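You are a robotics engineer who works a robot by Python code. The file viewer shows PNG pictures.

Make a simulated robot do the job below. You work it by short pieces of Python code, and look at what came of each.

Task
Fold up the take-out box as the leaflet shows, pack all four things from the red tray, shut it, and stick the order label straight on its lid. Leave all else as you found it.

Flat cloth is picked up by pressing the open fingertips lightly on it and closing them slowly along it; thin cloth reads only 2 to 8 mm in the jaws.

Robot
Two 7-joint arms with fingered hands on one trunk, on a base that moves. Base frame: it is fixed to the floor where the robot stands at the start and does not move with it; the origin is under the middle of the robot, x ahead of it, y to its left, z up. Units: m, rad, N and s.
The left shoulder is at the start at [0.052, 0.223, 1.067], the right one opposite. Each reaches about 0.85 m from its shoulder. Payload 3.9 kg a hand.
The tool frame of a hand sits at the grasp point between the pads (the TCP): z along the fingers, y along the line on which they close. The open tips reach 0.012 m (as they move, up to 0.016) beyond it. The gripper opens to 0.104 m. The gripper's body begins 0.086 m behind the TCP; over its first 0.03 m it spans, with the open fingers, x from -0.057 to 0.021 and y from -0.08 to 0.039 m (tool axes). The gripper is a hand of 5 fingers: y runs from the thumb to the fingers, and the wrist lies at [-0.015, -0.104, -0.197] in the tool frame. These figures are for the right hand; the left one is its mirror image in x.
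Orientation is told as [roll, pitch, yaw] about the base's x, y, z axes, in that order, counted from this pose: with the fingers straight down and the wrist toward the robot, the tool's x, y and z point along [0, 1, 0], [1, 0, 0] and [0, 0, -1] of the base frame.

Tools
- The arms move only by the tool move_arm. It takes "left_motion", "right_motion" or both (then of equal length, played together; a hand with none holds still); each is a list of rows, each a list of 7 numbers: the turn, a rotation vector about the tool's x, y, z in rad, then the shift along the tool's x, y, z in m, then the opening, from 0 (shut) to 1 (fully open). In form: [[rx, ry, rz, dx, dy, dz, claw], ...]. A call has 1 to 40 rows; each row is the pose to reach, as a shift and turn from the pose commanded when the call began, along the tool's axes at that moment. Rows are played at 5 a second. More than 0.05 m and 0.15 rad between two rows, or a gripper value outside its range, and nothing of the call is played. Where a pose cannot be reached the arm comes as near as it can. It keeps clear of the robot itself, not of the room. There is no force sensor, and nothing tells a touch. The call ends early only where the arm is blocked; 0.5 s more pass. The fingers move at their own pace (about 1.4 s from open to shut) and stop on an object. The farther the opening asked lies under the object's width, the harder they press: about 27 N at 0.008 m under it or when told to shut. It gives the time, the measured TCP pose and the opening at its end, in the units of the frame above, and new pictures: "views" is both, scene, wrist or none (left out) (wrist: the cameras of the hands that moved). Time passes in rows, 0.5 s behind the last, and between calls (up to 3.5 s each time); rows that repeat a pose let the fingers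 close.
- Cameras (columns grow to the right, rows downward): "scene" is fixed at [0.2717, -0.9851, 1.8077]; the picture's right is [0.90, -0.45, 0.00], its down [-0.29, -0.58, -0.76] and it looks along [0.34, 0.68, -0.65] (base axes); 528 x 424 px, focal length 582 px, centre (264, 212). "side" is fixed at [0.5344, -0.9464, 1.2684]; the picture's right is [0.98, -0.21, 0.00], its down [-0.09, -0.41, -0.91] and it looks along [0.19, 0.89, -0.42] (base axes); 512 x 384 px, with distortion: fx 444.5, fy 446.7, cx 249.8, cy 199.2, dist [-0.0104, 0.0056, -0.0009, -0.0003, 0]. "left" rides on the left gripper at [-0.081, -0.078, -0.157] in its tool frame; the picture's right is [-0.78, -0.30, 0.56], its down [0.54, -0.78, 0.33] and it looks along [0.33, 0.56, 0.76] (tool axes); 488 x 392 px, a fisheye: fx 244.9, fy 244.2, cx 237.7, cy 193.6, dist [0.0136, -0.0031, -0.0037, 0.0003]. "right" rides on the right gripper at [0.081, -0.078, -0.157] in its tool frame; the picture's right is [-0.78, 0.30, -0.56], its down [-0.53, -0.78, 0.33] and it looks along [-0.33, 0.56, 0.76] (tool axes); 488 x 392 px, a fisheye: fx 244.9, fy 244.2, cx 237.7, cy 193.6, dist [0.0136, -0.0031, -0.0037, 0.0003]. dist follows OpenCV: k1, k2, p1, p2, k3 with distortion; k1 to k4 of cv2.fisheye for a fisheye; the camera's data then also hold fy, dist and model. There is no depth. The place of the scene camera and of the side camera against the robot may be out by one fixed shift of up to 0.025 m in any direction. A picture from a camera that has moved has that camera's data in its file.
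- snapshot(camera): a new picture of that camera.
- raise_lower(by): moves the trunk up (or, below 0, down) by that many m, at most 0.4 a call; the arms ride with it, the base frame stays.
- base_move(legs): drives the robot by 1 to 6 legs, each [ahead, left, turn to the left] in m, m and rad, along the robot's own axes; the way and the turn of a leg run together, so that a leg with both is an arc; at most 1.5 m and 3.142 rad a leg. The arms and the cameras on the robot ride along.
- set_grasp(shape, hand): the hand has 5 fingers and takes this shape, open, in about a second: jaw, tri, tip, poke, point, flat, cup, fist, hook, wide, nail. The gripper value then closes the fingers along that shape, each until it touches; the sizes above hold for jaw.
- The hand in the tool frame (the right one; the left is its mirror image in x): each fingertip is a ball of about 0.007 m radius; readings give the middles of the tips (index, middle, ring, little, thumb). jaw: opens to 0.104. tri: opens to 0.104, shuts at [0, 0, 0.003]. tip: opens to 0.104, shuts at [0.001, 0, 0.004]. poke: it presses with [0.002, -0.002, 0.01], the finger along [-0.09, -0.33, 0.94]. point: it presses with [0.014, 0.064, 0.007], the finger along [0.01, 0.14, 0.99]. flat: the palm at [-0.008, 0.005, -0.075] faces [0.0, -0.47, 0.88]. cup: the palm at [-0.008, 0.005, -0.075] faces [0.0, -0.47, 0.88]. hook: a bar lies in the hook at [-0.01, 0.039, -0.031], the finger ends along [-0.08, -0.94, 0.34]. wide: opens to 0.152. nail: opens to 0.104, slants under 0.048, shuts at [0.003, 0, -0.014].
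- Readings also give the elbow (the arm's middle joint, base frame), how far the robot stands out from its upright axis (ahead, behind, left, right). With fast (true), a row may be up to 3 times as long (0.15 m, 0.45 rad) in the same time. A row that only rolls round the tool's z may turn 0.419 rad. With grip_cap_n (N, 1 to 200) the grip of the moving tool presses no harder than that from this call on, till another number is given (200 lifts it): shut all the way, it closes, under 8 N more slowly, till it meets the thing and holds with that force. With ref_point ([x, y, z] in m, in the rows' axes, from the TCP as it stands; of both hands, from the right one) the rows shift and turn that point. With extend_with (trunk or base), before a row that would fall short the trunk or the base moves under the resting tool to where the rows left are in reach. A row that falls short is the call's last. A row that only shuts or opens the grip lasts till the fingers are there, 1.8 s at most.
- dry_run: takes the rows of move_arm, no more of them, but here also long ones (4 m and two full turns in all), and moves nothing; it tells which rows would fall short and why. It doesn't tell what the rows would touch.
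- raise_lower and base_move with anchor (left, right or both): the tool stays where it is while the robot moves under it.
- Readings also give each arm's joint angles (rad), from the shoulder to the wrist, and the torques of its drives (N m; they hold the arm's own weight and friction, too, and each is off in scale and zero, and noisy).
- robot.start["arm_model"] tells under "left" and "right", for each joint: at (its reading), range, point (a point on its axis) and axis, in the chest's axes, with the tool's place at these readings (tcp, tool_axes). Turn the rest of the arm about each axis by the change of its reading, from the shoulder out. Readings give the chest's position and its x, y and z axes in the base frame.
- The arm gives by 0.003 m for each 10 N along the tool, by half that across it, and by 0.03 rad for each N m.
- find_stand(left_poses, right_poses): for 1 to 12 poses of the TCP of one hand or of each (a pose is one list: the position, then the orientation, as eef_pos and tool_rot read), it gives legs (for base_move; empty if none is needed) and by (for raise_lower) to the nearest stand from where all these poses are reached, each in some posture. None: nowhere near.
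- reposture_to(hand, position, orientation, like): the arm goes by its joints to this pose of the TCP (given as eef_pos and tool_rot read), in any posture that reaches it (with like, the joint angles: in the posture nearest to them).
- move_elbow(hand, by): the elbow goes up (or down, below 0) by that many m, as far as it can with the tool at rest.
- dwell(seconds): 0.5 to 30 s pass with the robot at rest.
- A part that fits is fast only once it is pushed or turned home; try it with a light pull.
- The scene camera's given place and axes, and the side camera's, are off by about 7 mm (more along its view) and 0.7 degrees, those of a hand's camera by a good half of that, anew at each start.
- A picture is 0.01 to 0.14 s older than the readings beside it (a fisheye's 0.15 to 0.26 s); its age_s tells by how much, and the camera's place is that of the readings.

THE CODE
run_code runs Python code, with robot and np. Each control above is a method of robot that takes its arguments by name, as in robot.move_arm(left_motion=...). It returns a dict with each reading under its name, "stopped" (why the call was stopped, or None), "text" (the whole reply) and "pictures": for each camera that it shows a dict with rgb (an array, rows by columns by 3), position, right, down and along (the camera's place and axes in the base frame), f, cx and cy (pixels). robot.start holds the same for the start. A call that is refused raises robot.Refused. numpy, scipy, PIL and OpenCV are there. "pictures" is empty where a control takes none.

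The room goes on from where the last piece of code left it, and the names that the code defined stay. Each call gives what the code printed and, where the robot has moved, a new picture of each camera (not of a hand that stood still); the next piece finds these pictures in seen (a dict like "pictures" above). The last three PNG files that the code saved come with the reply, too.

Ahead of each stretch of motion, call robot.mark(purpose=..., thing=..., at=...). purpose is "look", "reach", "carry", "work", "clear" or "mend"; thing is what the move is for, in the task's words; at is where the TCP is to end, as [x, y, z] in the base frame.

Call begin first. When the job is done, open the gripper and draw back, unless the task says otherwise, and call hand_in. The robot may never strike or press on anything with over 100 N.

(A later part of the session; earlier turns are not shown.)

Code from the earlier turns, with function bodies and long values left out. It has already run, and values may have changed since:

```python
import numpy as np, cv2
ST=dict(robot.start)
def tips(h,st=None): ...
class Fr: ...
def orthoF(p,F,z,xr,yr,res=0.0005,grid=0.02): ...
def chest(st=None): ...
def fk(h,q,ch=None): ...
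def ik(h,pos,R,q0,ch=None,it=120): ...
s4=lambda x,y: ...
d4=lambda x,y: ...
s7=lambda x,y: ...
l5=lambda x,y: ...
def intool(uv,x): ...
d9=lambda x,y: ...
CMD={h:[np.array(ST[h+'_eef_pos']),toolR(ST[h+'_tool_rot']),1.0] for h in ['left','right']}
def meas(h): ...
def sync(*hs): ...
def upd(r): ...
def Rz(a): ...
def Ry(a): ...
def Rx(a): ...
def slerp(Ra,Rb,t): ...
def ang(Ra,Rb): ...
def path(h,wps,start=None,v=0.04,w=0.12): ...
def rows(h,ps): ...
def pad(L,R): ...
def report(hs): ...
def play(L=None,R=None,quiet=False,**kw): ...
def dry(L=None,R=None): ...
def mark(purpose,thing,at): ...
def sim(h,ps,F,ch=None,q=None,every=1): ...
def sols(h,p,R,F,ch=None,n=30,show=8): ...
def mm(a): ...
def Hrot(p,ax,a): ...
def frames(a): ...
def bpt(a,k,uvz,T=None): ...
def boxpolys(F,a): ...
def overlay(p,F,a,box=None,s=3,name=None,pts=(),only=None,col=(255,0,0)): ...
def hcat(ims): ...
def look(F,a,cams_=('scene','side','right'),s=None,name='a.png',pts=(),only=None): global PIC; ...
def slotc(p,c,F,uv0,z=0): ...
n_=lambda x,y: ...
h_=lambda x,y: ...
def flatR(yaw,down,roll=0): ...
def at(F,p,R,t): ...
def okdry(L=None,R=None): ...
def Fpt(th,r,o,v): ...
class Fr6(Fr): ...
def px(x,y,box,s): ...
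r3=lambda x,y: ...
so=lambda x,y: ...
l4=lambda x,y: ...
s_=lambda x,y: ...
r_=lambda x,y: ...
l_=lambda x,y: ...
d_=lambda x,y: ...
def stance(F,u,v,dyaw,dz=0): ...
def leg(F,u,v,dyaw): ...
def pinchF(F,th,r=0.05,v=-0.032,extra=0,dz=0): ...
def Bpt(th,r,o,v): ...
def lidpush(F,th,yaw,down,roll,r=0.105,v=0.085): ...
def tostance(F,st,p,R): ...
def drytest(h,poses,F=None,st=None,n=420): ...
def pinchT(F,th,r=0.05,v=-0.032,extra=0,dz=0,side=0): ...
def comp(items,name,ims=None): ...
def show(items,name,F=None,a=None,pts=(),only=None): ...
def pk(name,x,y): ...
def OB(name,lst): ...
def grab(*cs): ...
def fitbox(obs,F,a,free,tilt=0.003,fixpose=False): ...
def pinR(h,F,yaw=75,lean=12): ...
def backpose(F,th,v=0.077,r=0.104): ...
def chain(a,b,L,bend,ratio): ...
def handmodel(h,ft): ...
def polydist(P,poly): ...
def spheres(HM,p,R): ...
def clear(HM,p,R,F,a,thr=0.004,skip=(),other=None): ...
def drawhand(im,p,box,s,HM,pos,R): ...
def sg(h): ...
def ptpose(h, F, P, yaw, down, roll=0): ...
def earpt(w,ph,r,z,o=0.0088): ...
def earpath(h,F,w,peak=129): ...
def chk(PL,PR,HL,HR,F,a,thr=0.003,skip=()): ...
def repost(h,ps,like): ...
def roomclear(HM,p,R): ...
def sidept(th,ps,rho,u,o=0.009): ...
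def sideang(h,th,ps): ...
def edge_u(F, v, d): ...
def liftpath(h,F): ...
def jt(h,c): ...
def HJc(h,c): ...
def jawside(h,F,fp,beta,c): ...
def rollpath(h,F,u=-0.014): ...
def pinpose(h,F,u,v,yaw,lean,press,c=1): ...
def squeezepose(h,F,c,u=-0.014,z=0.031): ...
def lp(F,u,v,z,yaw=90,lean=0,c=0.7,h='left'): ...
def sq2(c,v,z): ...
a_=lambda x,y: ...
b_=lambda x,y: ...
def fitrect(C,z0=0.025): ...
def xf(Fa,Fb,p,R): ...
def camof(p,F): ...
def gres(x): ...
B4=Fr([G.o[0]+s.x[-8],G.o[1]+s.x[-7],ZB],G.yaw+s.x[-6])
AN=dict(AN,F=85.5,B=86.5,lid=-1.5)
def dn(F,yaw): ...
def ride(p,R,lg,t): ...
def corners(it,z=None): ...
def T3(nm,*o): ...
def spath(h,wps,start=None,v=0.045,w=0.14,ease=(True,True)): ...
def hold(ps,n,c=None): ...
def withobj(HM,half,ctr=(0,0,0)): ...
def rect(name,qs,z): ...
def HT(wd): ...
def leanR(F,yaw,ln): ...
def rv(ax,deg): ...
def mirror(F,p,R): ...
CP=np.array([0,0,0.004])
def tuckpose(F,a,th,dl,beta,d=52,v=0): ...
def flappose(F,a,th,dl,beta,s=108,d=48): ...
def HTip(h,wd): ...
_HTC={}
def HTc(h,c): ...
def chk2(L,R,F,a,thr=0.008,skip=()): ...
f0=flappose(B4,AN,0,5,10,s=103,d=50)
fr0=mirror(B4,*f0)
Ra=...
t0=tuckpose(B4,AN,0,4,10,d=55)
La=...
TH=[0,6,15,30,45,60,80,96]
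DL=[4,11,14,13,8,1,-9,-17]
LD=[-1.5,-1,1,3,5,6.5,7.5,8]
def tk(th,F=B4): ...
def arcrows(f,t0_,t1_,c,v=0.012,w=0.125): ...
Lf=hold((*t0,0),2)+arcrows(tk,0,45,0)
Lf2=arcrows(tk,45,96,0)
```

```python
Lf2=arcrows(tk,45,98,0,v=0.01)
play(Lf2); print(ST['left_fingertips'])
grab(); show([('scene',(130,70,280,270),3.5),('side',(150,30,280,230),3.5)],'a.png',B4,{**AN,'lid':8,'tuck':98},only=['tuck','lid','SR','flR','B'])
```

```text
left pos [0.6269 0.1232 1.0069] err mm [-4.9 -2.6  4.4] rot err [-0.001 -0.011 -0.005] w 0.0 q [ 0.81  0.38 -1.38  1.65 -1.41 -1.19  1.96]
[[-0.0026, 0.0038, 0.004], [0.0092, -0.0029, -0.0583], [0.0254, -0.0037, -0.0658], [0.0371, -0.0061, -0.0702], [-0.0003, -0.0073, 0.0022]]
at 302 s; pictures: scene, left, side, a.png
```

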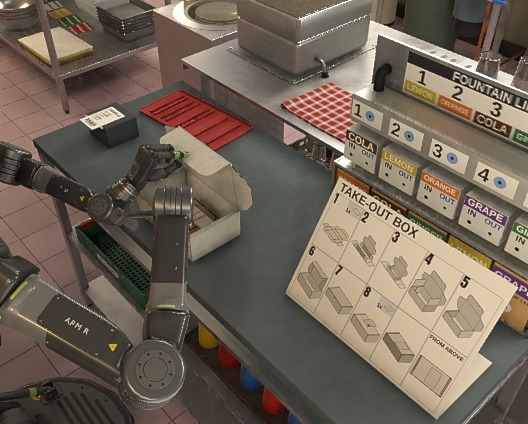

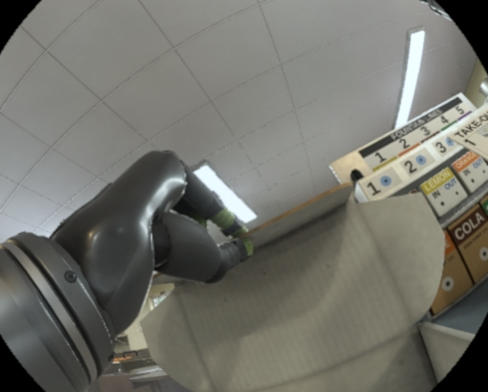

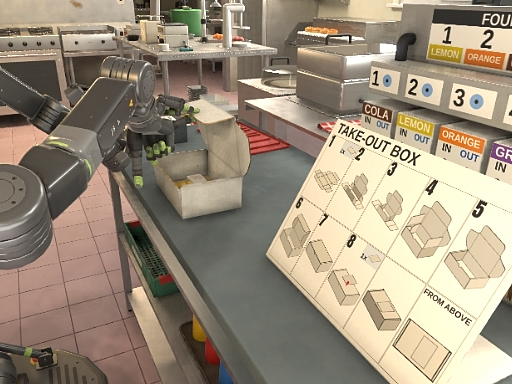

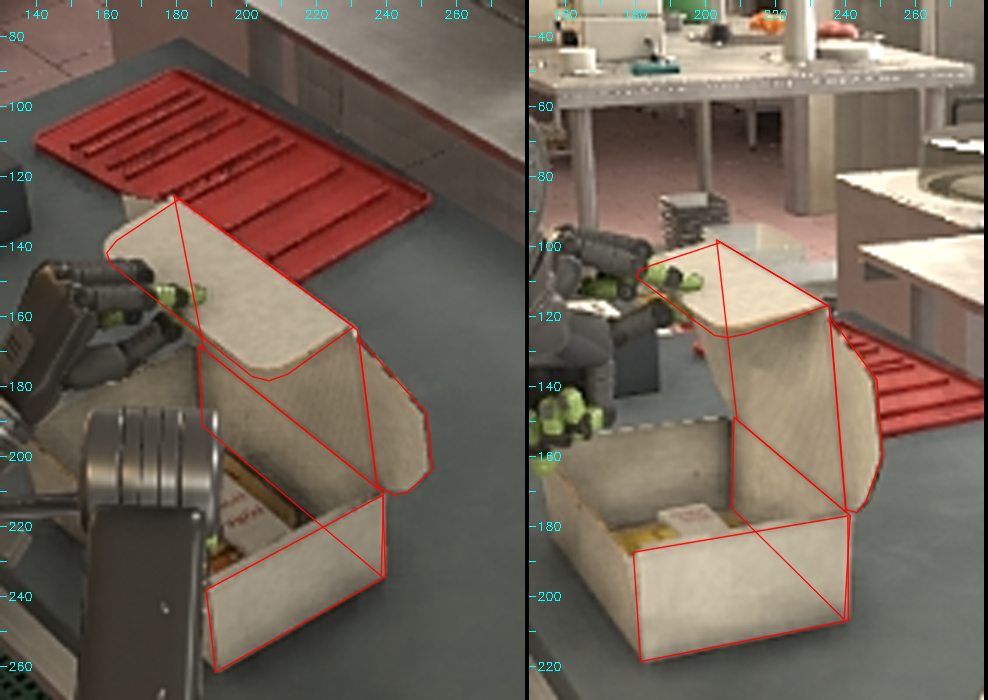

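```python
A1={**AN,'lid':1,'tuck':62}
r1=tuckpose(B4,{**AN,'lid':4},78,0,10,d=56); r2=tuckpose(B4,{**AN,'lid':1},66,6,10,d=60); r3=tuckpose(B4,{**AN,'lid':1},63,6,10,d=98)
f0=flappose(B4,A1,0,14,5,s=103,d=51); fpre=(f0[0]+B4.R@[-0.002,0.036,0],f0[1])
La=path('left',[(*r1,0.05,0.012),(*r2,0.3,0.012)],w=0.13)
La+=spath('left',[(*r3,0.36),(B4.w([-0.025,0.11,0.235]),slerp(r3[1],f0[1],0.4),None),(B4.w([0.03,0.2,0.2]),slerp(r3[1],f0[1],0.85),None),(*fpre,0.36)],start=La[-1],v=0.035,ease=(False,True))
frp=mirror(B4,*fpre)
Ra=spath('right',[(B4.w([-0.07,-0.205,0.17]),slerp(CMD['right'][1],frp[1],0.45),0.65),(B4.w([0.03,-0.205,0.183]),slerp(CMD['right'][1],frp[1],0.88),0.42),(*frp,0.36)],v=0.035,w=0.115)
print(len(La),len(Ra)); Ra=hold(tuple(CMD['right']),max(0,len(La)-len(Ra)))+Ra
chk2(La[3:],Ra[3:],B4,A1,thr=0.01)
qL=sim('left',La,B4,every=4); qR=sim('right',Ra,B4,every=4); print(okdry(La,Ra))
print(clear(HTc('left',.36),*f0,B4,A1,thr=0.012))
```

```text
19 19
0 L {'tuck:indexM': 2, 'tuck:indexT': -6} R {} 0.206 0.399
1 L {'tuck:middleM': 9, 'tuck:middleT': 10} R {} 0.19 0.406
0 e0.000 [ 0.82  0.39 -1.35  1.67 -1.34 -1.16  1.92] tcp [0.014 0.001 0.218] wr [-0.189  0.05   0.137] el [-0.308  0.327  0.165]
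4 e0.000 [ 0.89  0.41 -1.24  1.84 -0.88 -1.1   1.61] tcp [0.029 0.001 0.25 ] wr [-0.187  0.05   0.219] el [-0.293  0.332  0.184]
8 e0.000 [ 0.77  0.69 -1.07  2.19 -0.52 -1.03  1.74] tcp [-0.028  0.062  0.252] wr [-0.238  0.138  0.259] el [-0.345  0.414  0.193]
12 e0.000 [ 0.65  1.01 -0.87  2.04 -0.21 -0.45  2.22] tcp [-0.008  0.156  0.221] wr [-0.195  0.275  0.245] el [-0.411  0.488  0.237]
16 e0.000 [ 0.94  0.99 -1.17  1.52  0.18  0.17  2.47] tcp [0.054 0.202 0.19 ] wr [-0.102  0.362  0.204] el [-0.372  0.484  0.269]
18 e0.000 [ 1.05  0.9  -1.3   1.33  0.21  0.31  2.57] tcp [0.082 0.199 0.18 ] wr [-0.067  0.366  0.189] el [-0.342  0.465  0.271]
0 e0.000 [ 0.75  0.95 -0.62  2.1   1.39 -1.31 -0.17] tcp [-0.151 -0.179  0.152] wr [-0.186 -0.284  0.346] el [-0.385 -0.486  0.238]
4 e0.000 [ 0.64  0.95 -0.48  1.89  1.61 -1.14 -0.13] tcp [-0.109 -0.195  0.162] wr [-0.15  -0.349  0.32 ] el [-0.402 -0.489  0.227]
8 e0.000 [ 0.56  0.89 -0.38  1.7   1.76 -1.   -0.03] tcp [-0.062 -0.207  0.171] wr [-0.126 -0.391  0.28 ] el [-0.407 -0.477  0.206]
12 e0.000 [ 0.51  0.79 -0.33  1.58  1.83 -0.83  0.16] tcp [-0.014 -0.208  0.18 ] wr [-0.113 -0.4    0.239] el [-0.405 -0.456  0.18 ]
16 e0.000 [ 0.55  0.64 -0.35  1.42  1.81 -0.62  0.4 ] tcp [ 0.058 -0.202  0.182] wr [-0.082 -0.376  0.198] el [-0.38  -0.417  0.158]
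18 e0.000 [ 0.59  0.59 -0.36  1.35  1.8  -0.58  0.45] tcp [ 0.082 -0.199  0.18 ] wr [-0.067 -0.366  0.189] el [-0.366 -0.403  0.156]
True
{'flL:middleM': 9, 'flL:middleT': 9}
at 304 s; pictures: scene, side
```

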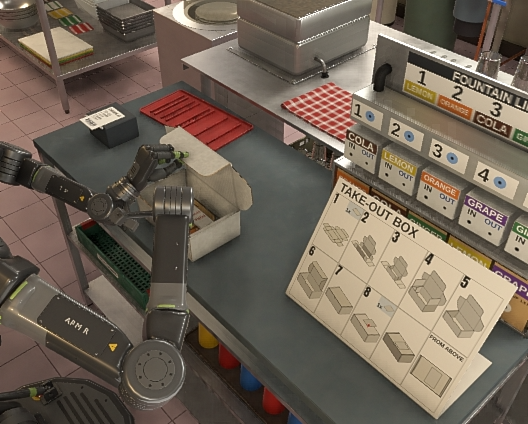

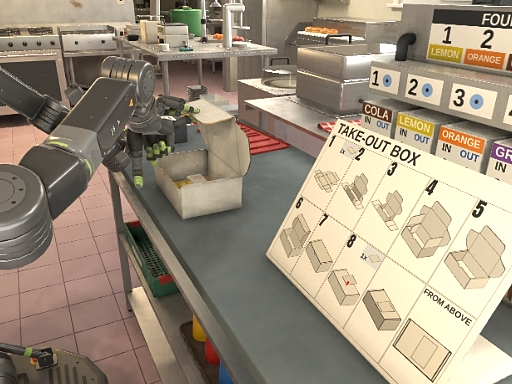

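```python
FT_=[0,8,20,35,50,65,80,97]; FD=[14,14,12,7,0,-8,-17,-27]
def fp(th,F=B4,lid=-1.5,B=86.5): return flappose(F,{**A1,'lid':lid,'B':B},th,np.interp(th,FT_,FD),5,s=103,d=51)
def fl(lid,F=B4,th=97):
    p,R=fp(th,F); p2,R2=fp(th,F,lid,np.interp(lid,[-1.5,10],[86.5,89])); return p2+R2@CP-R@CP,R
LF=[(*f0,0.36)]+arcrows(fp,0,97,0,v=0.01)+arcrows(fl,-1.5,38,0,v=0.012)
RF=[(*mirror(B4,p,R),c) for p,R,c in LF]
print(len(LF)); q=sim('left',LF,B4,q=qL,every=3); q=sim('right',RF,B4,q=qR,every=3)
print(okdry(La[::2]+LF,Ra[::2]+RF))
for lid in (20,30,35,38,42):
    p,R=fl(lid); print(lid,B4.l(p).round(3),clear(HTc('left',0),p,R,B4,{**A1,'B':89,'lid':lid,'flL':97,'flR':97},thr=0.012,other=(HTc('right',0),*mirror(B4,p,R))))
```

```text
19
0 e0.000 [ 1.03  0.85 -1.27  1.37  0.21  0.22  2.54] tcp [0.084 0.163 0.18 ] wr [-0.065  0.33   0.189] el [-0.333  0.453  0.261]
3 e0.000 [ 0.61  0.75 -0.75  1.73  0.01 -0.42  2.46] tcp [0.066 0.158 0.182] wr [-0.131  0.262  0.201] el [-0.381  0.432  0.181]
6 e0.000 [ 0.45  0.5  -0.62  1.91 -0.37 -0.88  2.49] tcp [0.044 0.14  0.184] wr [-0.175  0.178  0.205] el [-0.397  0.367  0.121]
9 e0.000 [ 0.44  0.27 -0.67  1.89 -0.67 -1.16  2.51] tcp [0.034 0.113 0.185] wr [-0.188  0.1    0.206] el [-0.391  0.295  0.095]
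12 e0.000 [ 0.39  0.21 -0.7   1.9  -0.8  -1.25  2.53] tcp [0.015 0.104 0.176] wr [-0.206  0.073  0.198] el [-0.402  0.275  0.085]
15 e0.000 [ 0.31  0.23 -0.73  1.94 -0.86 -1.25  2.57] tcp [-0.011  0.104  0.156] wr [-0.232  0.073  0.178] el [-0.428  0.281  0.077]
18 e0.000 [ 0.24  0.24 -0.75  1.94 -0.94 -1.22  2.65] tcp [-0.03   0.104  0.129] wr [-0.25   0.073  0.151] el [-0.451  0.286  0.071]
0 e0.000 [ 0.61  0.56 -0.43  1.38  1.71 -0.5   0.54] tcp [ 0.084 -0.163  0.18 ] wr [-0.065 -0.33   0.189] el [-0.36  -0.394  0.154]
3 e0.000 [ 0.39  0.38 -0.25  1.74  0.48 -0.55  1.54] tcp [ 0.066 -0.158  0.182] wr [-0.131 -0.262  0.201] el [-0.405 -0.342  0.099]
6 e0.000 [ 0.24 -0.05 -0.12  1.91 -0.18 -0.71  1.65] tcp [ 0.044 -0.14   0.184] wr [-0.175 -0.178  0.205] el [-0.442 -0.209  0.065]
9 e0.000 [ 0.18 -0.38 -0.12  1.88 -0.75 -0.66  1.81] tcp [ 0.034 -0.113  0.185] wr [-0.188 -0.1    0.206] el [-0.465 -0.104  0.084]
12 e0.000 [ 0.12 -0.38 -0.21  1.89 -0.98 -0.71  2.02] tcp [ 0.015 -0.104  0.176] wr [-0.206 -0.073  0.198] el [-0.484 -0.101  0.082]
15 e0.000 [ 0.01 -0.38 -0.23  1.93 -1.04 -0.66  2.07] tcp [-0.011 -0.104  0.156] wr [-0.232 -0.073  0.178] el [-0.517 -0.101  0.079]
18 e0.000 [-0.08 -0.38 -0.22  1.93 -1.12 -0.58  2.17] tcp [-0.03  -0.104  0.129] wr [-0.25  -0.073  0.151] el [-0.543 -0.101  0.079]
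True
20 [-0.009  0.104  0.159] {'flL:indexT': -1, 'flL:thumbM': 3, 'flL:thumbT': -2}
30 [-0.022  0.104  0.143] {'flL:indexT': -1, 'flL:thumbM': 3, 'flL:thumbT': -2}
35 [-0.027  0.104  0.135] {'flL:indexT': -1, 'flL:thumbM': 3, 'flL:thumbT': -2}
38 [-0.03   0.104  0.129] {'flL:indexT': -1, 'flL:thumbM': 4, 'flL:thumbT': -2}
42 [-0.033  0.104  0.122] {'F:littleM': 10, 'F:littleT': 10, 'eFL:littleM': 11, 'eFL:littleT': 12, 'SL:littleM': 8, 'SL:littleT': 8, 'TL:littleM': 9, 'TL:littleT': 9, 'IL:littleM': 11, 'IL:littleT': 12, 'flL:indexT': -1, 'flL:thumbM': 4, 'flL:thumbT': -2}
at 306 s; pictures: scene, side
```

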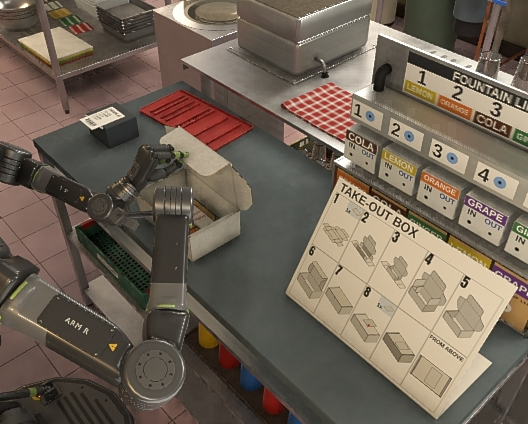

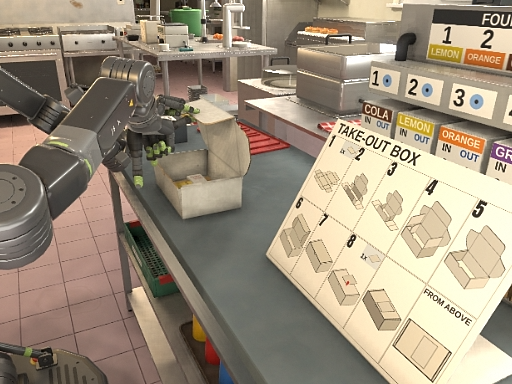

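```python
mark('reach','side flaps of the lid',f0[0]); play(La,Ra)
print([B4.l(np.array(ST[h+'_elbow'])).round(3) for h in ('left','right')])
grab(); show([('scene',(130,70,280,270),4),('side',(150,50,280,230),4)],'a.png',B4,A1,only=['tuck','lid','SR','flR','flL','B'])
show([('left',(100,60,420,392),2),('right',(68,60,388,392),2)],'b.png',B4,A1,only=['tuck','lid','flR','flL','B'])
```

```text
left pos [0.6527 0.3339 0.9715] err mm [-1.5 -1.6 -1.1] rot err [-0.002 -0.004  0.001] w 0.0354 q [ 1.04  0.91 -1.29  1.35  0.22  0.29  2.55]
right pos [ 0.7465 -0.0532  0.971 ] err mm [-0.9 -1.  -1.6] rot err [0.    0.001 0.006] w 0.0393 q [ 0.59  0.6  -0.36  1.35  1.83 -0.58  0.43]
[array([-0.344,  0.466,  0.271]), array([-0.37 , -0.403,  0.16 ])]
at 312 s; pictures: scene, right, left, side, a.png, b.png
```

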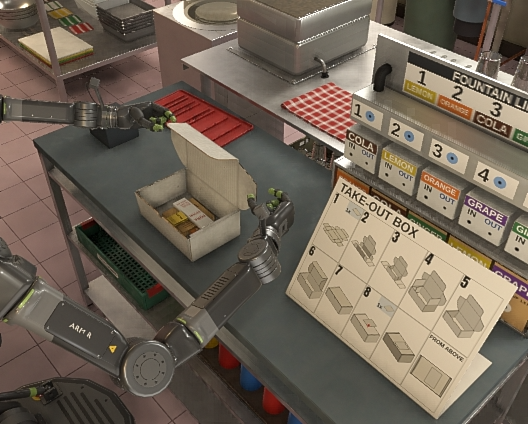

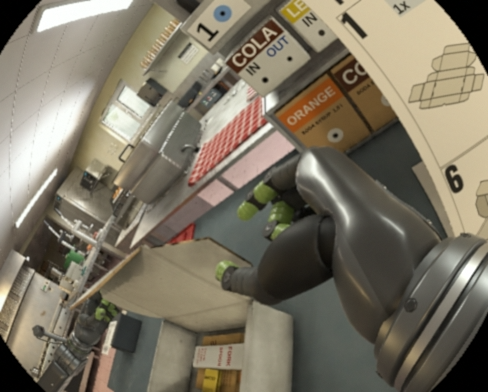

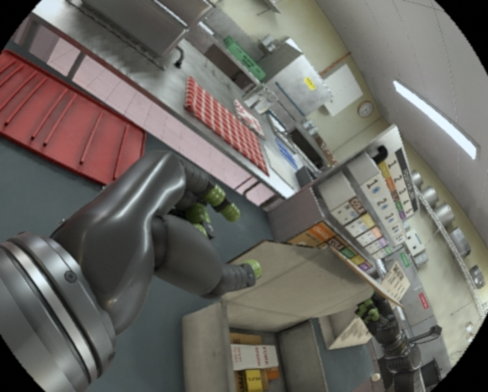

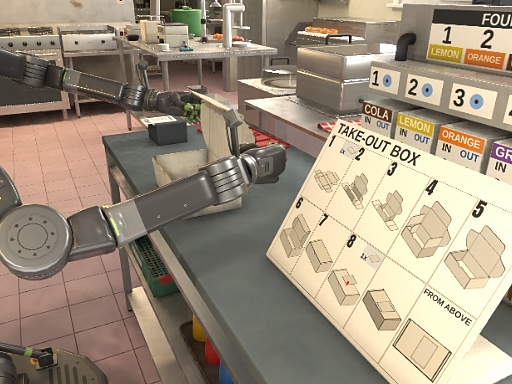

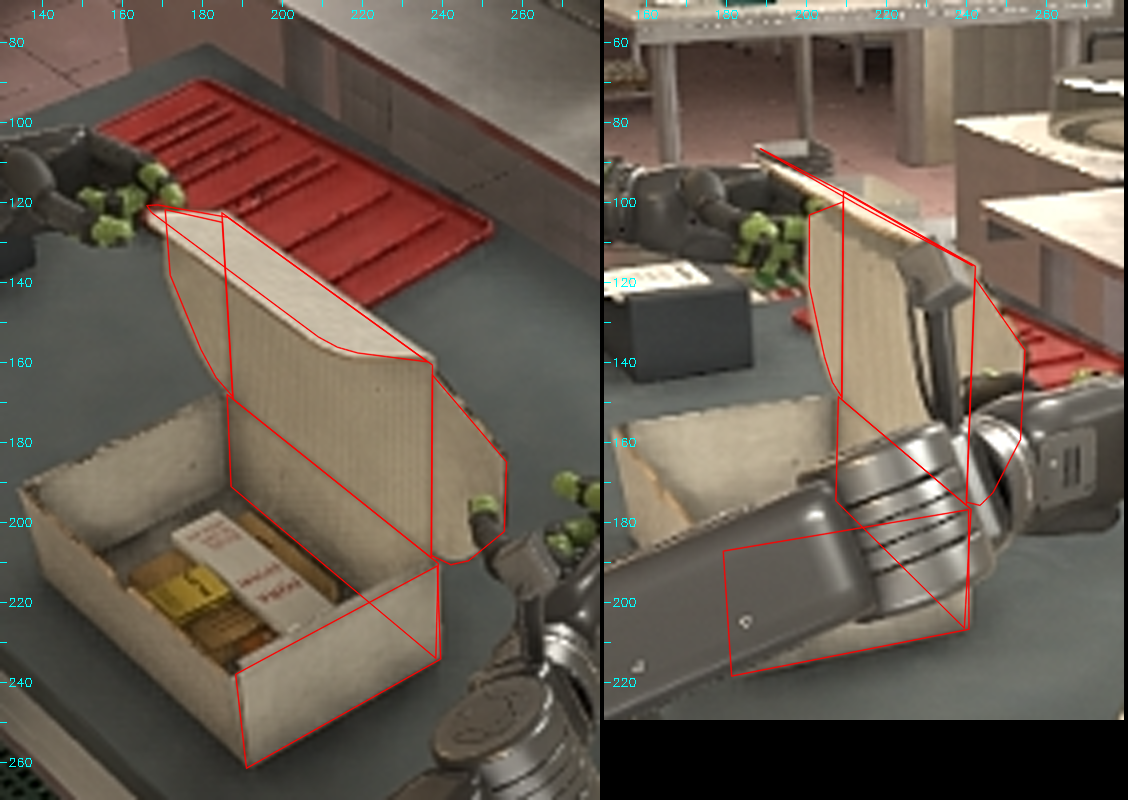

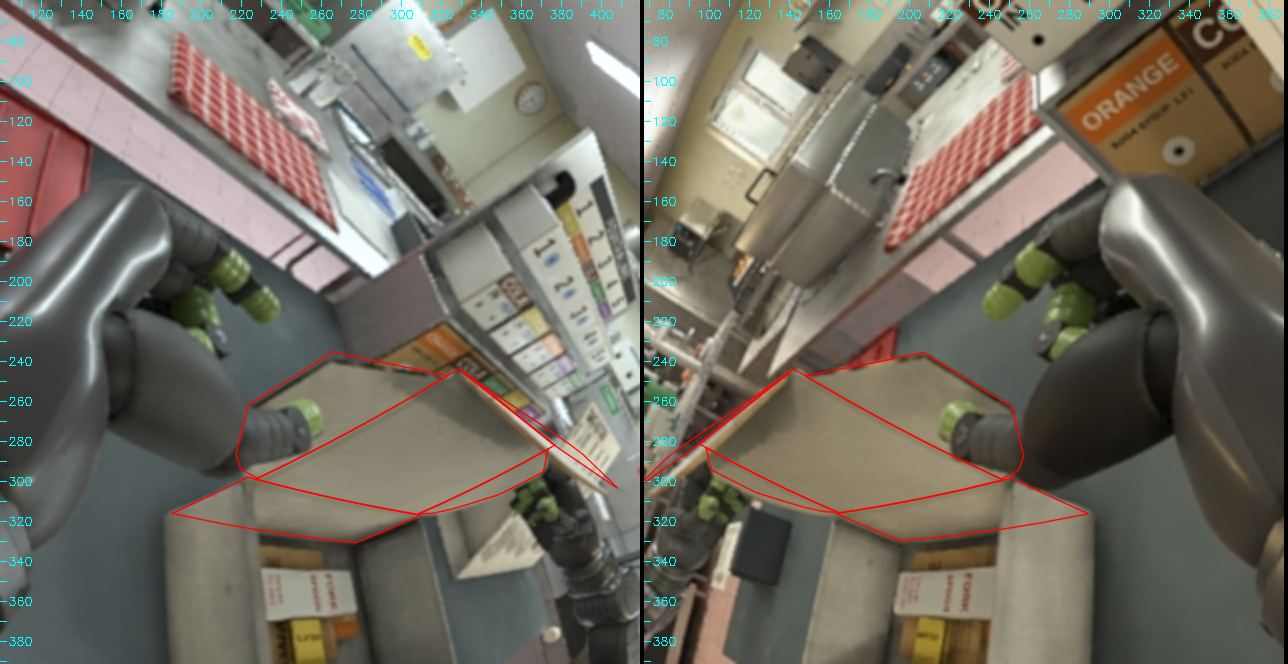

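```python
A1={**AN,'lid':0.5,'tuck':63.5}
def swivel(h,q,dz):
    p,R,pts_,_=fk(h,q); z0=pts_[3][2]; q=np.array(q)
    for i in range(200):
        _,_,pts_,axs=fk(h,q); J=np.vstack([np.cross(axs,p-pts_).T,axs.T]); n=np.linalg.svd(J)[2][-1]
        e1=fk(h,q+0.01*n)[2][3][2]-pts_[3][2]; n*=np.sign(e1*dz)
        q,e,pts_=ik(h,p,R,q+0.03*n)
        if abs(pts_[3][2]-z0)>=abs(dz): break
    return q
for dz in (0,0.03,0.06):
    q=np.array(ST['right_joint angles'])
    if dz: q=swivel('right',q,dz)
    print('dz',dz,q.round(2)); sim('right',RF,B4,q=q,every=6)
```

```text
dz 0 [ 0.59  0.6  -0.36  1.35  1.83 -0.58  0.43]
0 e0.000 [ 0.62  0.57 -0.45  1.38  1.73 -0.49  0.54] tcp [ 0.084 -0.163  0.18 ] wr [-0.065 -0.33   0.189] el [-0.359 -0.395  0.155]
6 e0.000 [ 0.25 -0.03 -0.13  1.91 -0.18 -0.72  1.67] tcp [ 0.044 -0.14   0.184] wr [-0.175 -0.178  0.205] el [-0.441 -0.212  0.064]
12 e0.000 [ 0.12 -0.38 -0.2   1.9  -0.98 -0.71  2.01] tcp [ 0.015 -0.104  0.176] wr [-0.206 -0.073  0.198] el [-0.484 -0.099  0.08 ]
18 e0.000 [-0.07 -0.38 -0.22  1.94 -1.11 -0.58  2.16] tcp [-0.03  -0.104  0.129] wr [-0.25  -0.073  0.151] el [-0.543 -0.099  0.078]
dz 0.03 [ 0.68  0.73 -0.6   1.35  2.12 -0.44  0.31]
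0 e0.000 [ 0.73  0.7  -0.71  1.38  2.05 -0.33  0.41] tcp [ 0.084 -0.163  0.18 ] wr [-0.065 -0.33   0.189] el [-0.352 -0.427  0.189]
6 e0.000 [ 1.36  0.77 -1.84  1.91  2.84  1.19  0.26] tcp [ 0.044 -0.14   0.184] wr [-0.175 -0.178  0.205] el [-0.287 -0.438  0.313]
12 e0.000 [ 1.14  0.51 -1.62  1.9   2.83  1.71  0.07] tcp [ 0.015 -0.104  0.176] wr [-0.206 -0.073  0.198] el [-0.265 -0.367  0.244]
18 e0.000 [ 1.1   0.5  -1.78  1.94  2.76  1.81  0.2 ] tcp [-0.03  -0.104  0.129] wr [-0.25  -0.073  0.151] el [-0.271 -0.365  0.23 ]
dz 0.06 [ 0.79  0.82 -0.85  1.35  2.5  -0.34  0.07]
0 e0.000 [ 0.84  0.78 -0.94  1.38  2.46 -0.23  0.12] tcp [ 0.084 -0.163  0.18 ] wr [-0.065 -0.33   0.189] el [-0.344 -0.445  0.219]
6 e0.000 [ 1.17  0.79 -1.59  1.91  2.81  1.14  0.1 ] tcp [ 0.044 -0.14   0.184] wr [-0.175 -0.178  0.205] el [-0.306 -0.443  0.273]
12 e0.000 [ 1.12  0.51 -1.6   1.9   2.81  1.71  0.05] tcp [ 0.015 -0.104  0.176] wr [-0.206 -0.073  0.198] el [-0.268 -0.367  0.239]
18 e0.000 [ 1.06  0.51 -1.74  1.94  2.74  1.8   0.17] tcp [-0.03  -0.104  0.129] wr [-0.25  -0.073  0.151] el [-0.276 -0.367  0.223]
at 312 s; pictures: none, as the robot has not moved
```

```python
f0=fp(0,lid=0)
Li=path('left',[(*f0,0.3,0.018)])+hold((*f0,0),2)+arcrows(lambda t:fp(t,lid=np.interp(t,[0,30],[0,-1.5])),0,30,0,v=0.008)
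Ri=[(*mirror(B4,p,R),c) for p,R,c in Li]
mark('work','side flaps of the lid',fp(97)[0]); play(Li,Ri,grip_cap_n=200)
print([B4.l(np.array(ST[h+'_elbow'])).round(3) for h in ('left','right')],ST['left_fingertips'],ST['right_fingertips'])
A2={**A1,'lid':-1.5,'flL':30,'flR':30}
grab(); show([('scene',(130,70,280,270),4),('side',(150,50,280,230),4)],'a.png',B4,A2,only=['tuck','lid','SR','flR','flL','B'])
show([('left',(100,60,420,392),2),('right',(68,60,388,392),2)],'b.png',B4,A2,only=['tuck','lid','flR','flL','B'])
```

```text
left pos [0.6441 0.2891 0.9749] err mm [-0.4  0.7  0.2] rot err [-0.002 -0.001 -0.   ] w 0.0 q [ 0.58  0.72 -0.73  1.8  -0.1  -0.54  2.52]
right pos [ 0.718  -0.019   0.9752] err mm [ 0.6 -4.3  0.5] rot err [0.004 0.001 0.004] w 0.0 q [ 0.34  0.3  -0.18  1.8   0.35 -0.6   1.56]
[array([-0.387,  0.429,  0.172]), array([-0.415, -0.316,  0.088])] [[-0.0015, 0.0035, 0.0038], [0.0089, -0.0031, -0.0581], [0.0251, -0.0061, -0.0646], [0.0368, -0.0061, -0.07], [-0.0007, -0.0066, 0.0023]] [[0.0023, 0.0051, 0.0033], [-0.0083, -0.0025, -0.0577], [-0.0242, -0.0057, -0.0649], [-0.0371, -0.0059, -0.0696], [-0.0004, -0.0061, 0.0021]]
at 315 s; pictures: scene, right, left, side, a.png, b.png
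```

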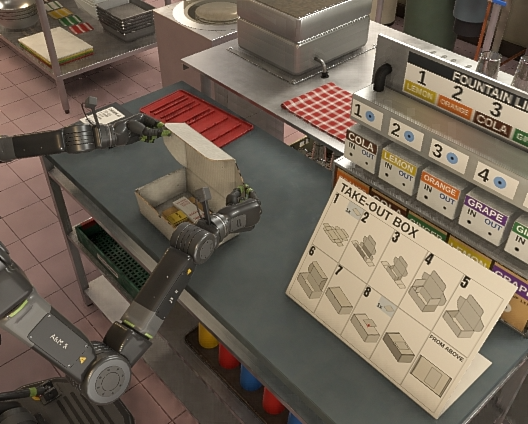

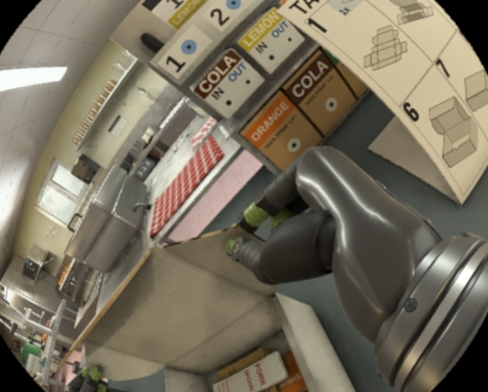

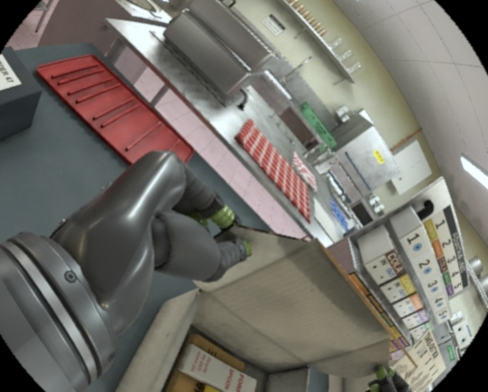

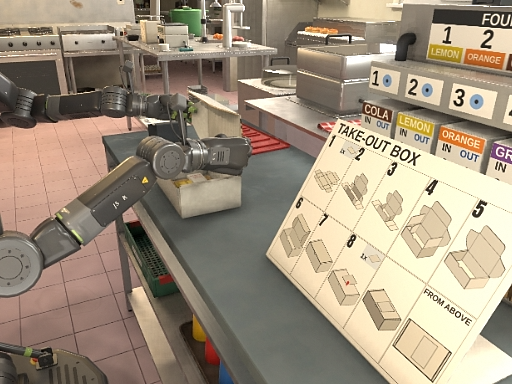

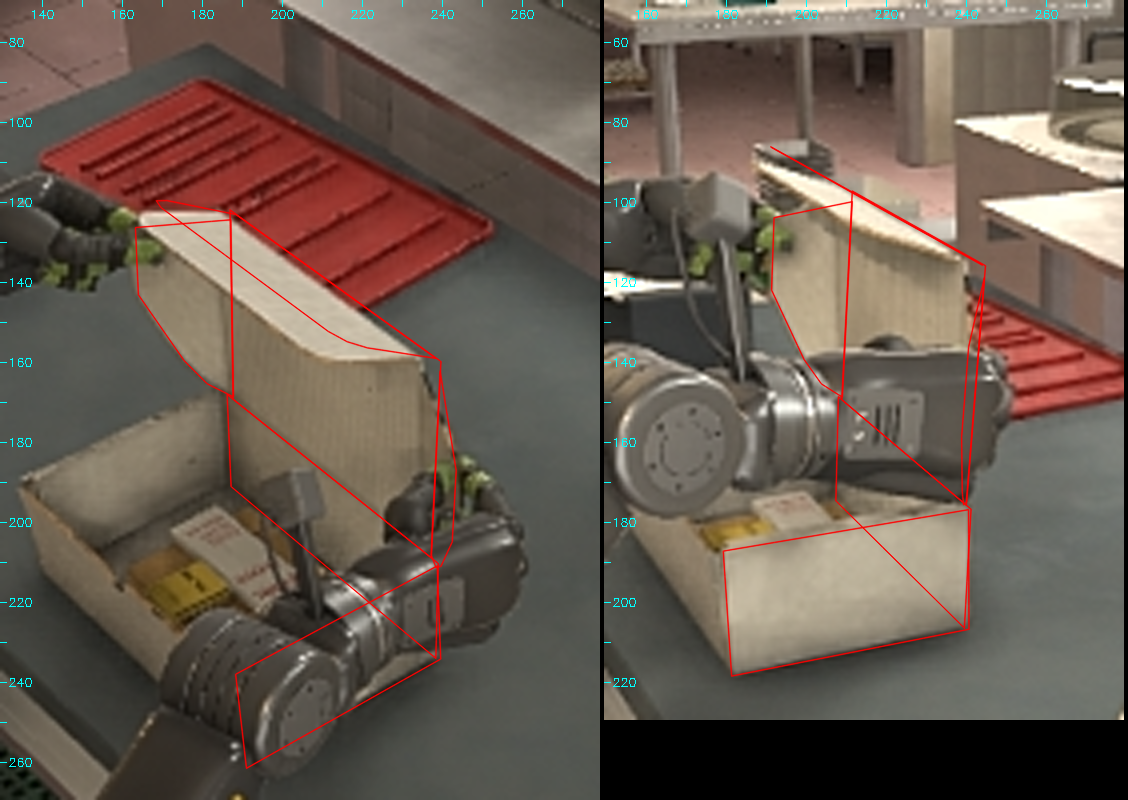

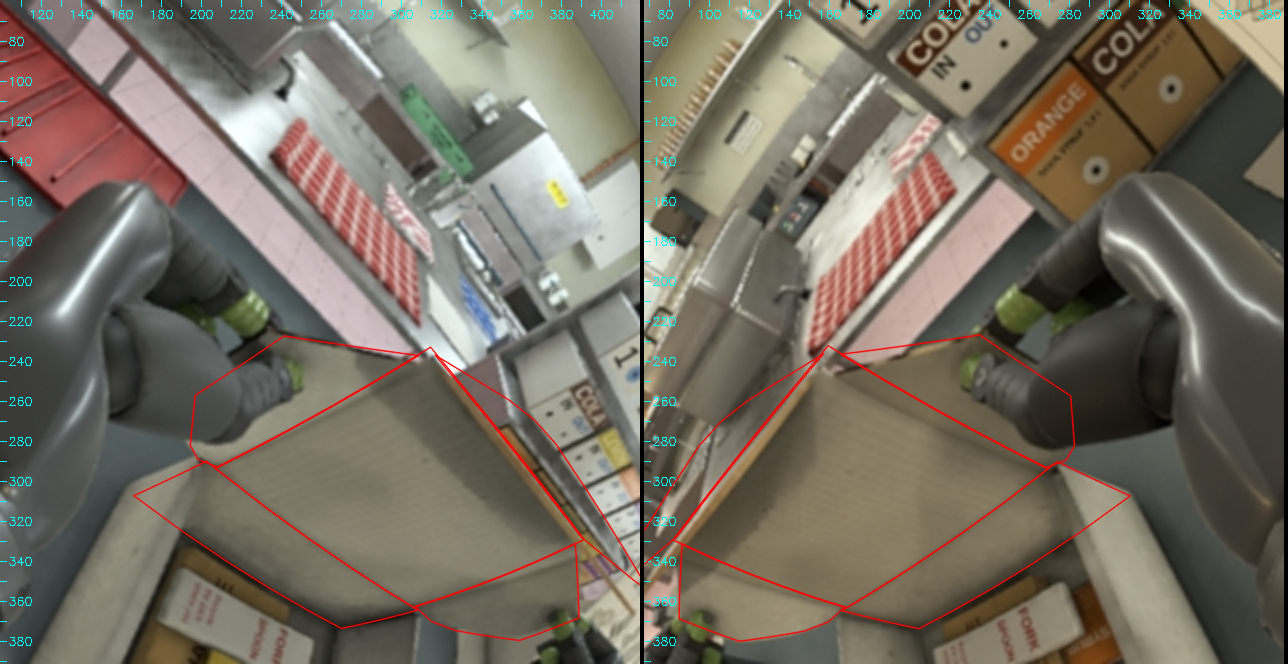

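```python
Lb=arcrows(fp,30,97,0,v=0.009); Rb_=[(*mirror(B4,p,R),c) for p,R,c in Lb]
Ln=arcrows(fl,-1.5,38,0,v=0.012); Rn=[(*mirror(B4,p,R),c) for p,R,c in Ln]
print(len(Lb))
if okdry(Lb+Ln,Rb_+Rn):
    play(Lb,Rb_)
    print([B4.l(np.array(ST[h+'_elbow'])).round(3) for h in ('left','right')],ST['left_fingertips'],ST['right_fingertips'])
    A2={**A1,'lid':-1.5,'flL':97,'flR':97}
    grab(); show([('scene',(130,70,280,270),4),('side',(150,50,280,230),4)],'a.png',B4,A2,only=['tuck','lid','SR','flR','flL','B'])
    show([('left',(100,60,420,392),2),('right',(68,60,388,392),2)],'b.png',B4,A2,only=['tuck','lid','flR','flL','B'])
```

```text
7
left pos [0.6285 0.2359 0.9763] err mm [-2.4  4.3 -0.8] rot err [0.002 0.002 0.017] w 0.0 q [ 0.48  0.22 -0.74  1.85 -0.76 -1.29  2.56]
right pos [0.6794 0.0232 0.9773] err mm [-0.1 -6.5  0.2] rot err [ 0.007 -0.002 -0.012] w 0.0 q [ 0.47  0.22 -0.72  1.86 -0.76 -1.27  2.55]
[array([-0.377,  0.282,  0.097]), array([-0.38 , -0.282,  0.096])] [[-0.0015, 0.0035, 0.0038], [0.0089, -0.0031, -0.0581], [0.0247, -0.0037, -0.0658], [0.0365, -0.0059, -0.0714], [-0.0009, -0.0081, 0.0032]] [[0.0019, 0.0037, 0.0035], [-0.0089, -0.0019, -0.0592], [-0.0253, -0.0039, -0.0652], [-0.0369, -0.0054, -0.0716], [0.0009, -0.007, 0.0028]]
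at 318 s; pictures: scene, right, left, side, a.png, b.png
```

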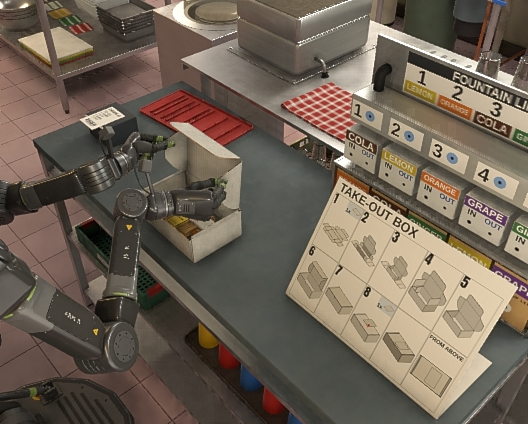

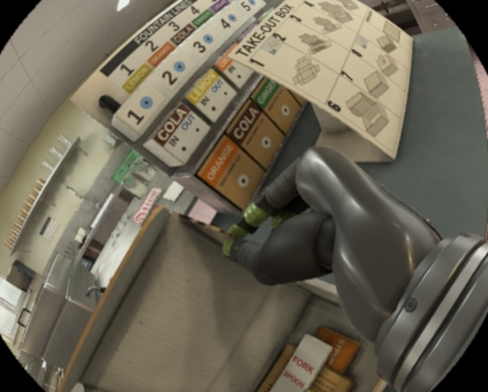

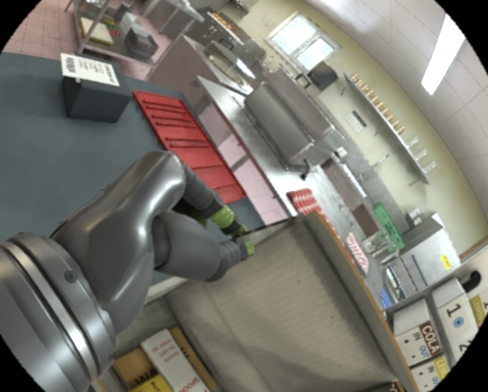

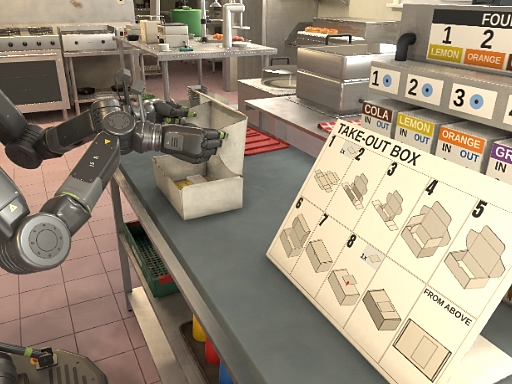

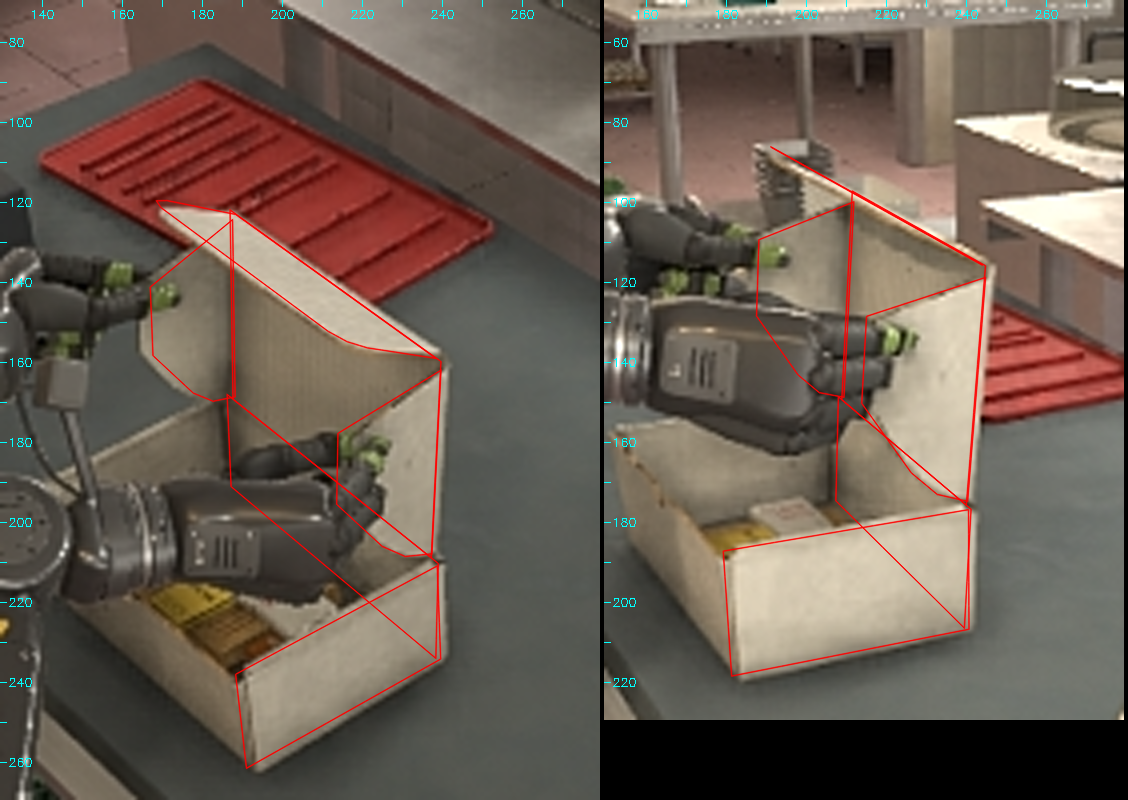

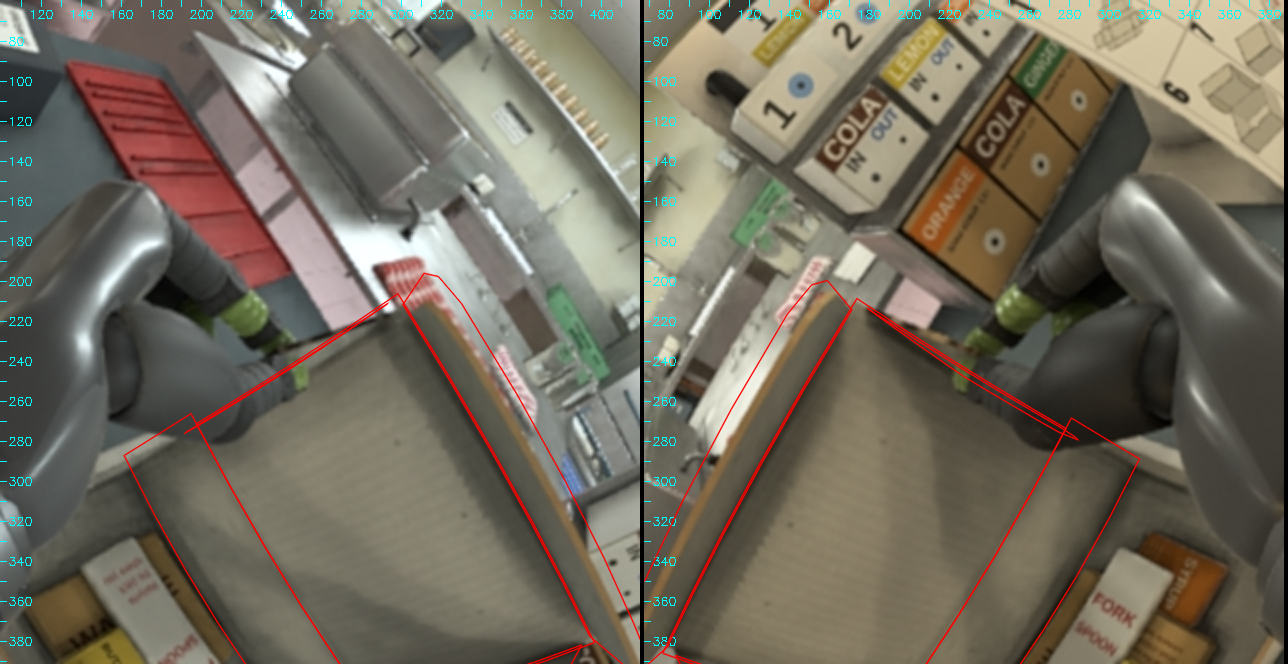

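```python
show([('scene',(150,110,255,270),6),('side',(170,75,260,230),6)],'a.png')
print([B4.l(tips(h)[[0,4]]).round(4) for h in ('left','right')])
```

```text
[array([[0.0382, 0.1106, 0.1845],
       [0.0337, 0.0998, 0.1844]]), array([[ 0.0378, -0.1124,  0.186 ],
       [ 0.0335, -0.1026,  0.1855]])]
at 318 s; pictures: a.png
```

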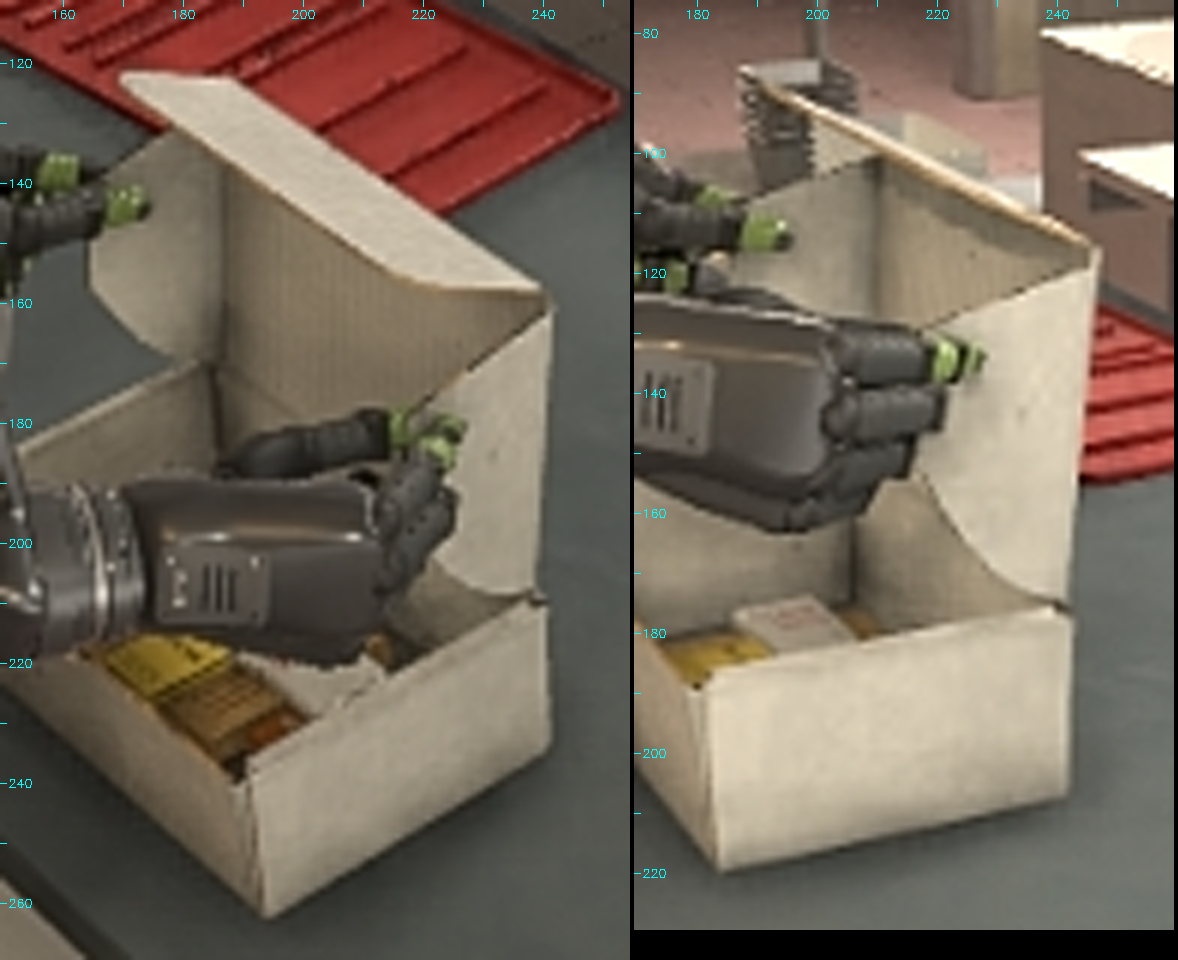

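```python
obs=OB('a.png',[('SR',(-76,-119,-2),268,918),('SR',(76,-119,-2),551,748),('SR',(-76,-119,-2),719,872),('SR',(76,-119,-2),1069,796),('SR',(76,-198,-2),1071,616),('SR',(-76,-198,-2),714,680),('SR',(76,-198,-2),548,602),
 ('lid',(298,-108,-1),546,291),('lid',(298,-108,-1),1098,250),('lid',(298,108,-1),232,77),('flL',(217,178,-1),90,283),('flR',(268,-178,-1),918,331),('flR',(217,-178,-1),917,473),('tuck',(372,-86,-1),412,283),('tuck',(370,92,-1),120,80),('B',(153,110,0),214,365)])
B5,A2=fitbox(obs,B4,A2,['lid','tuck','flL','flR','B']); print(B4.l(B5.o),np.degrees(B5.yaw-B4.yaw))
print([B5.l(tips(h)[[0,4]]).round(4) for h in ('left','right')])
show([('scene',(150,110,255,270),6),('side',(170,75,260,230),6)],'b.png',B5,A2,only=['tuck','lid','SR','flR','flL','B','TR','TL'])
```

```text
pose in table frame [0.1323 0.0358 0.    ] yaw deg 0.3 roll,pitch [0.6 0.3] {'lid': -7.1, 'tuck': 70.9, 'flL': 89.4, 'flR': 88.8, 'B': 90.4}
 res [0.4 0.1 0.4 0.7 0.7 0.8 1.2 2.2 0.6 0.8 0.2 1.6 1.8 5.3 0.8 0.7]
[ 1.45617815e-03 -1.74752581e-03  2.59502437e-05] 1.5322845420256888
[array([[0.0386, 0.1133, 0.1835],
       [0.0339, 0.1026, 0.1835]]), array([[ 0.0323, -0.1097,  0.1873],
       [ 0.0282, -0.0997,  0.1867]])]
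at 318 s; pictures: b.png
```

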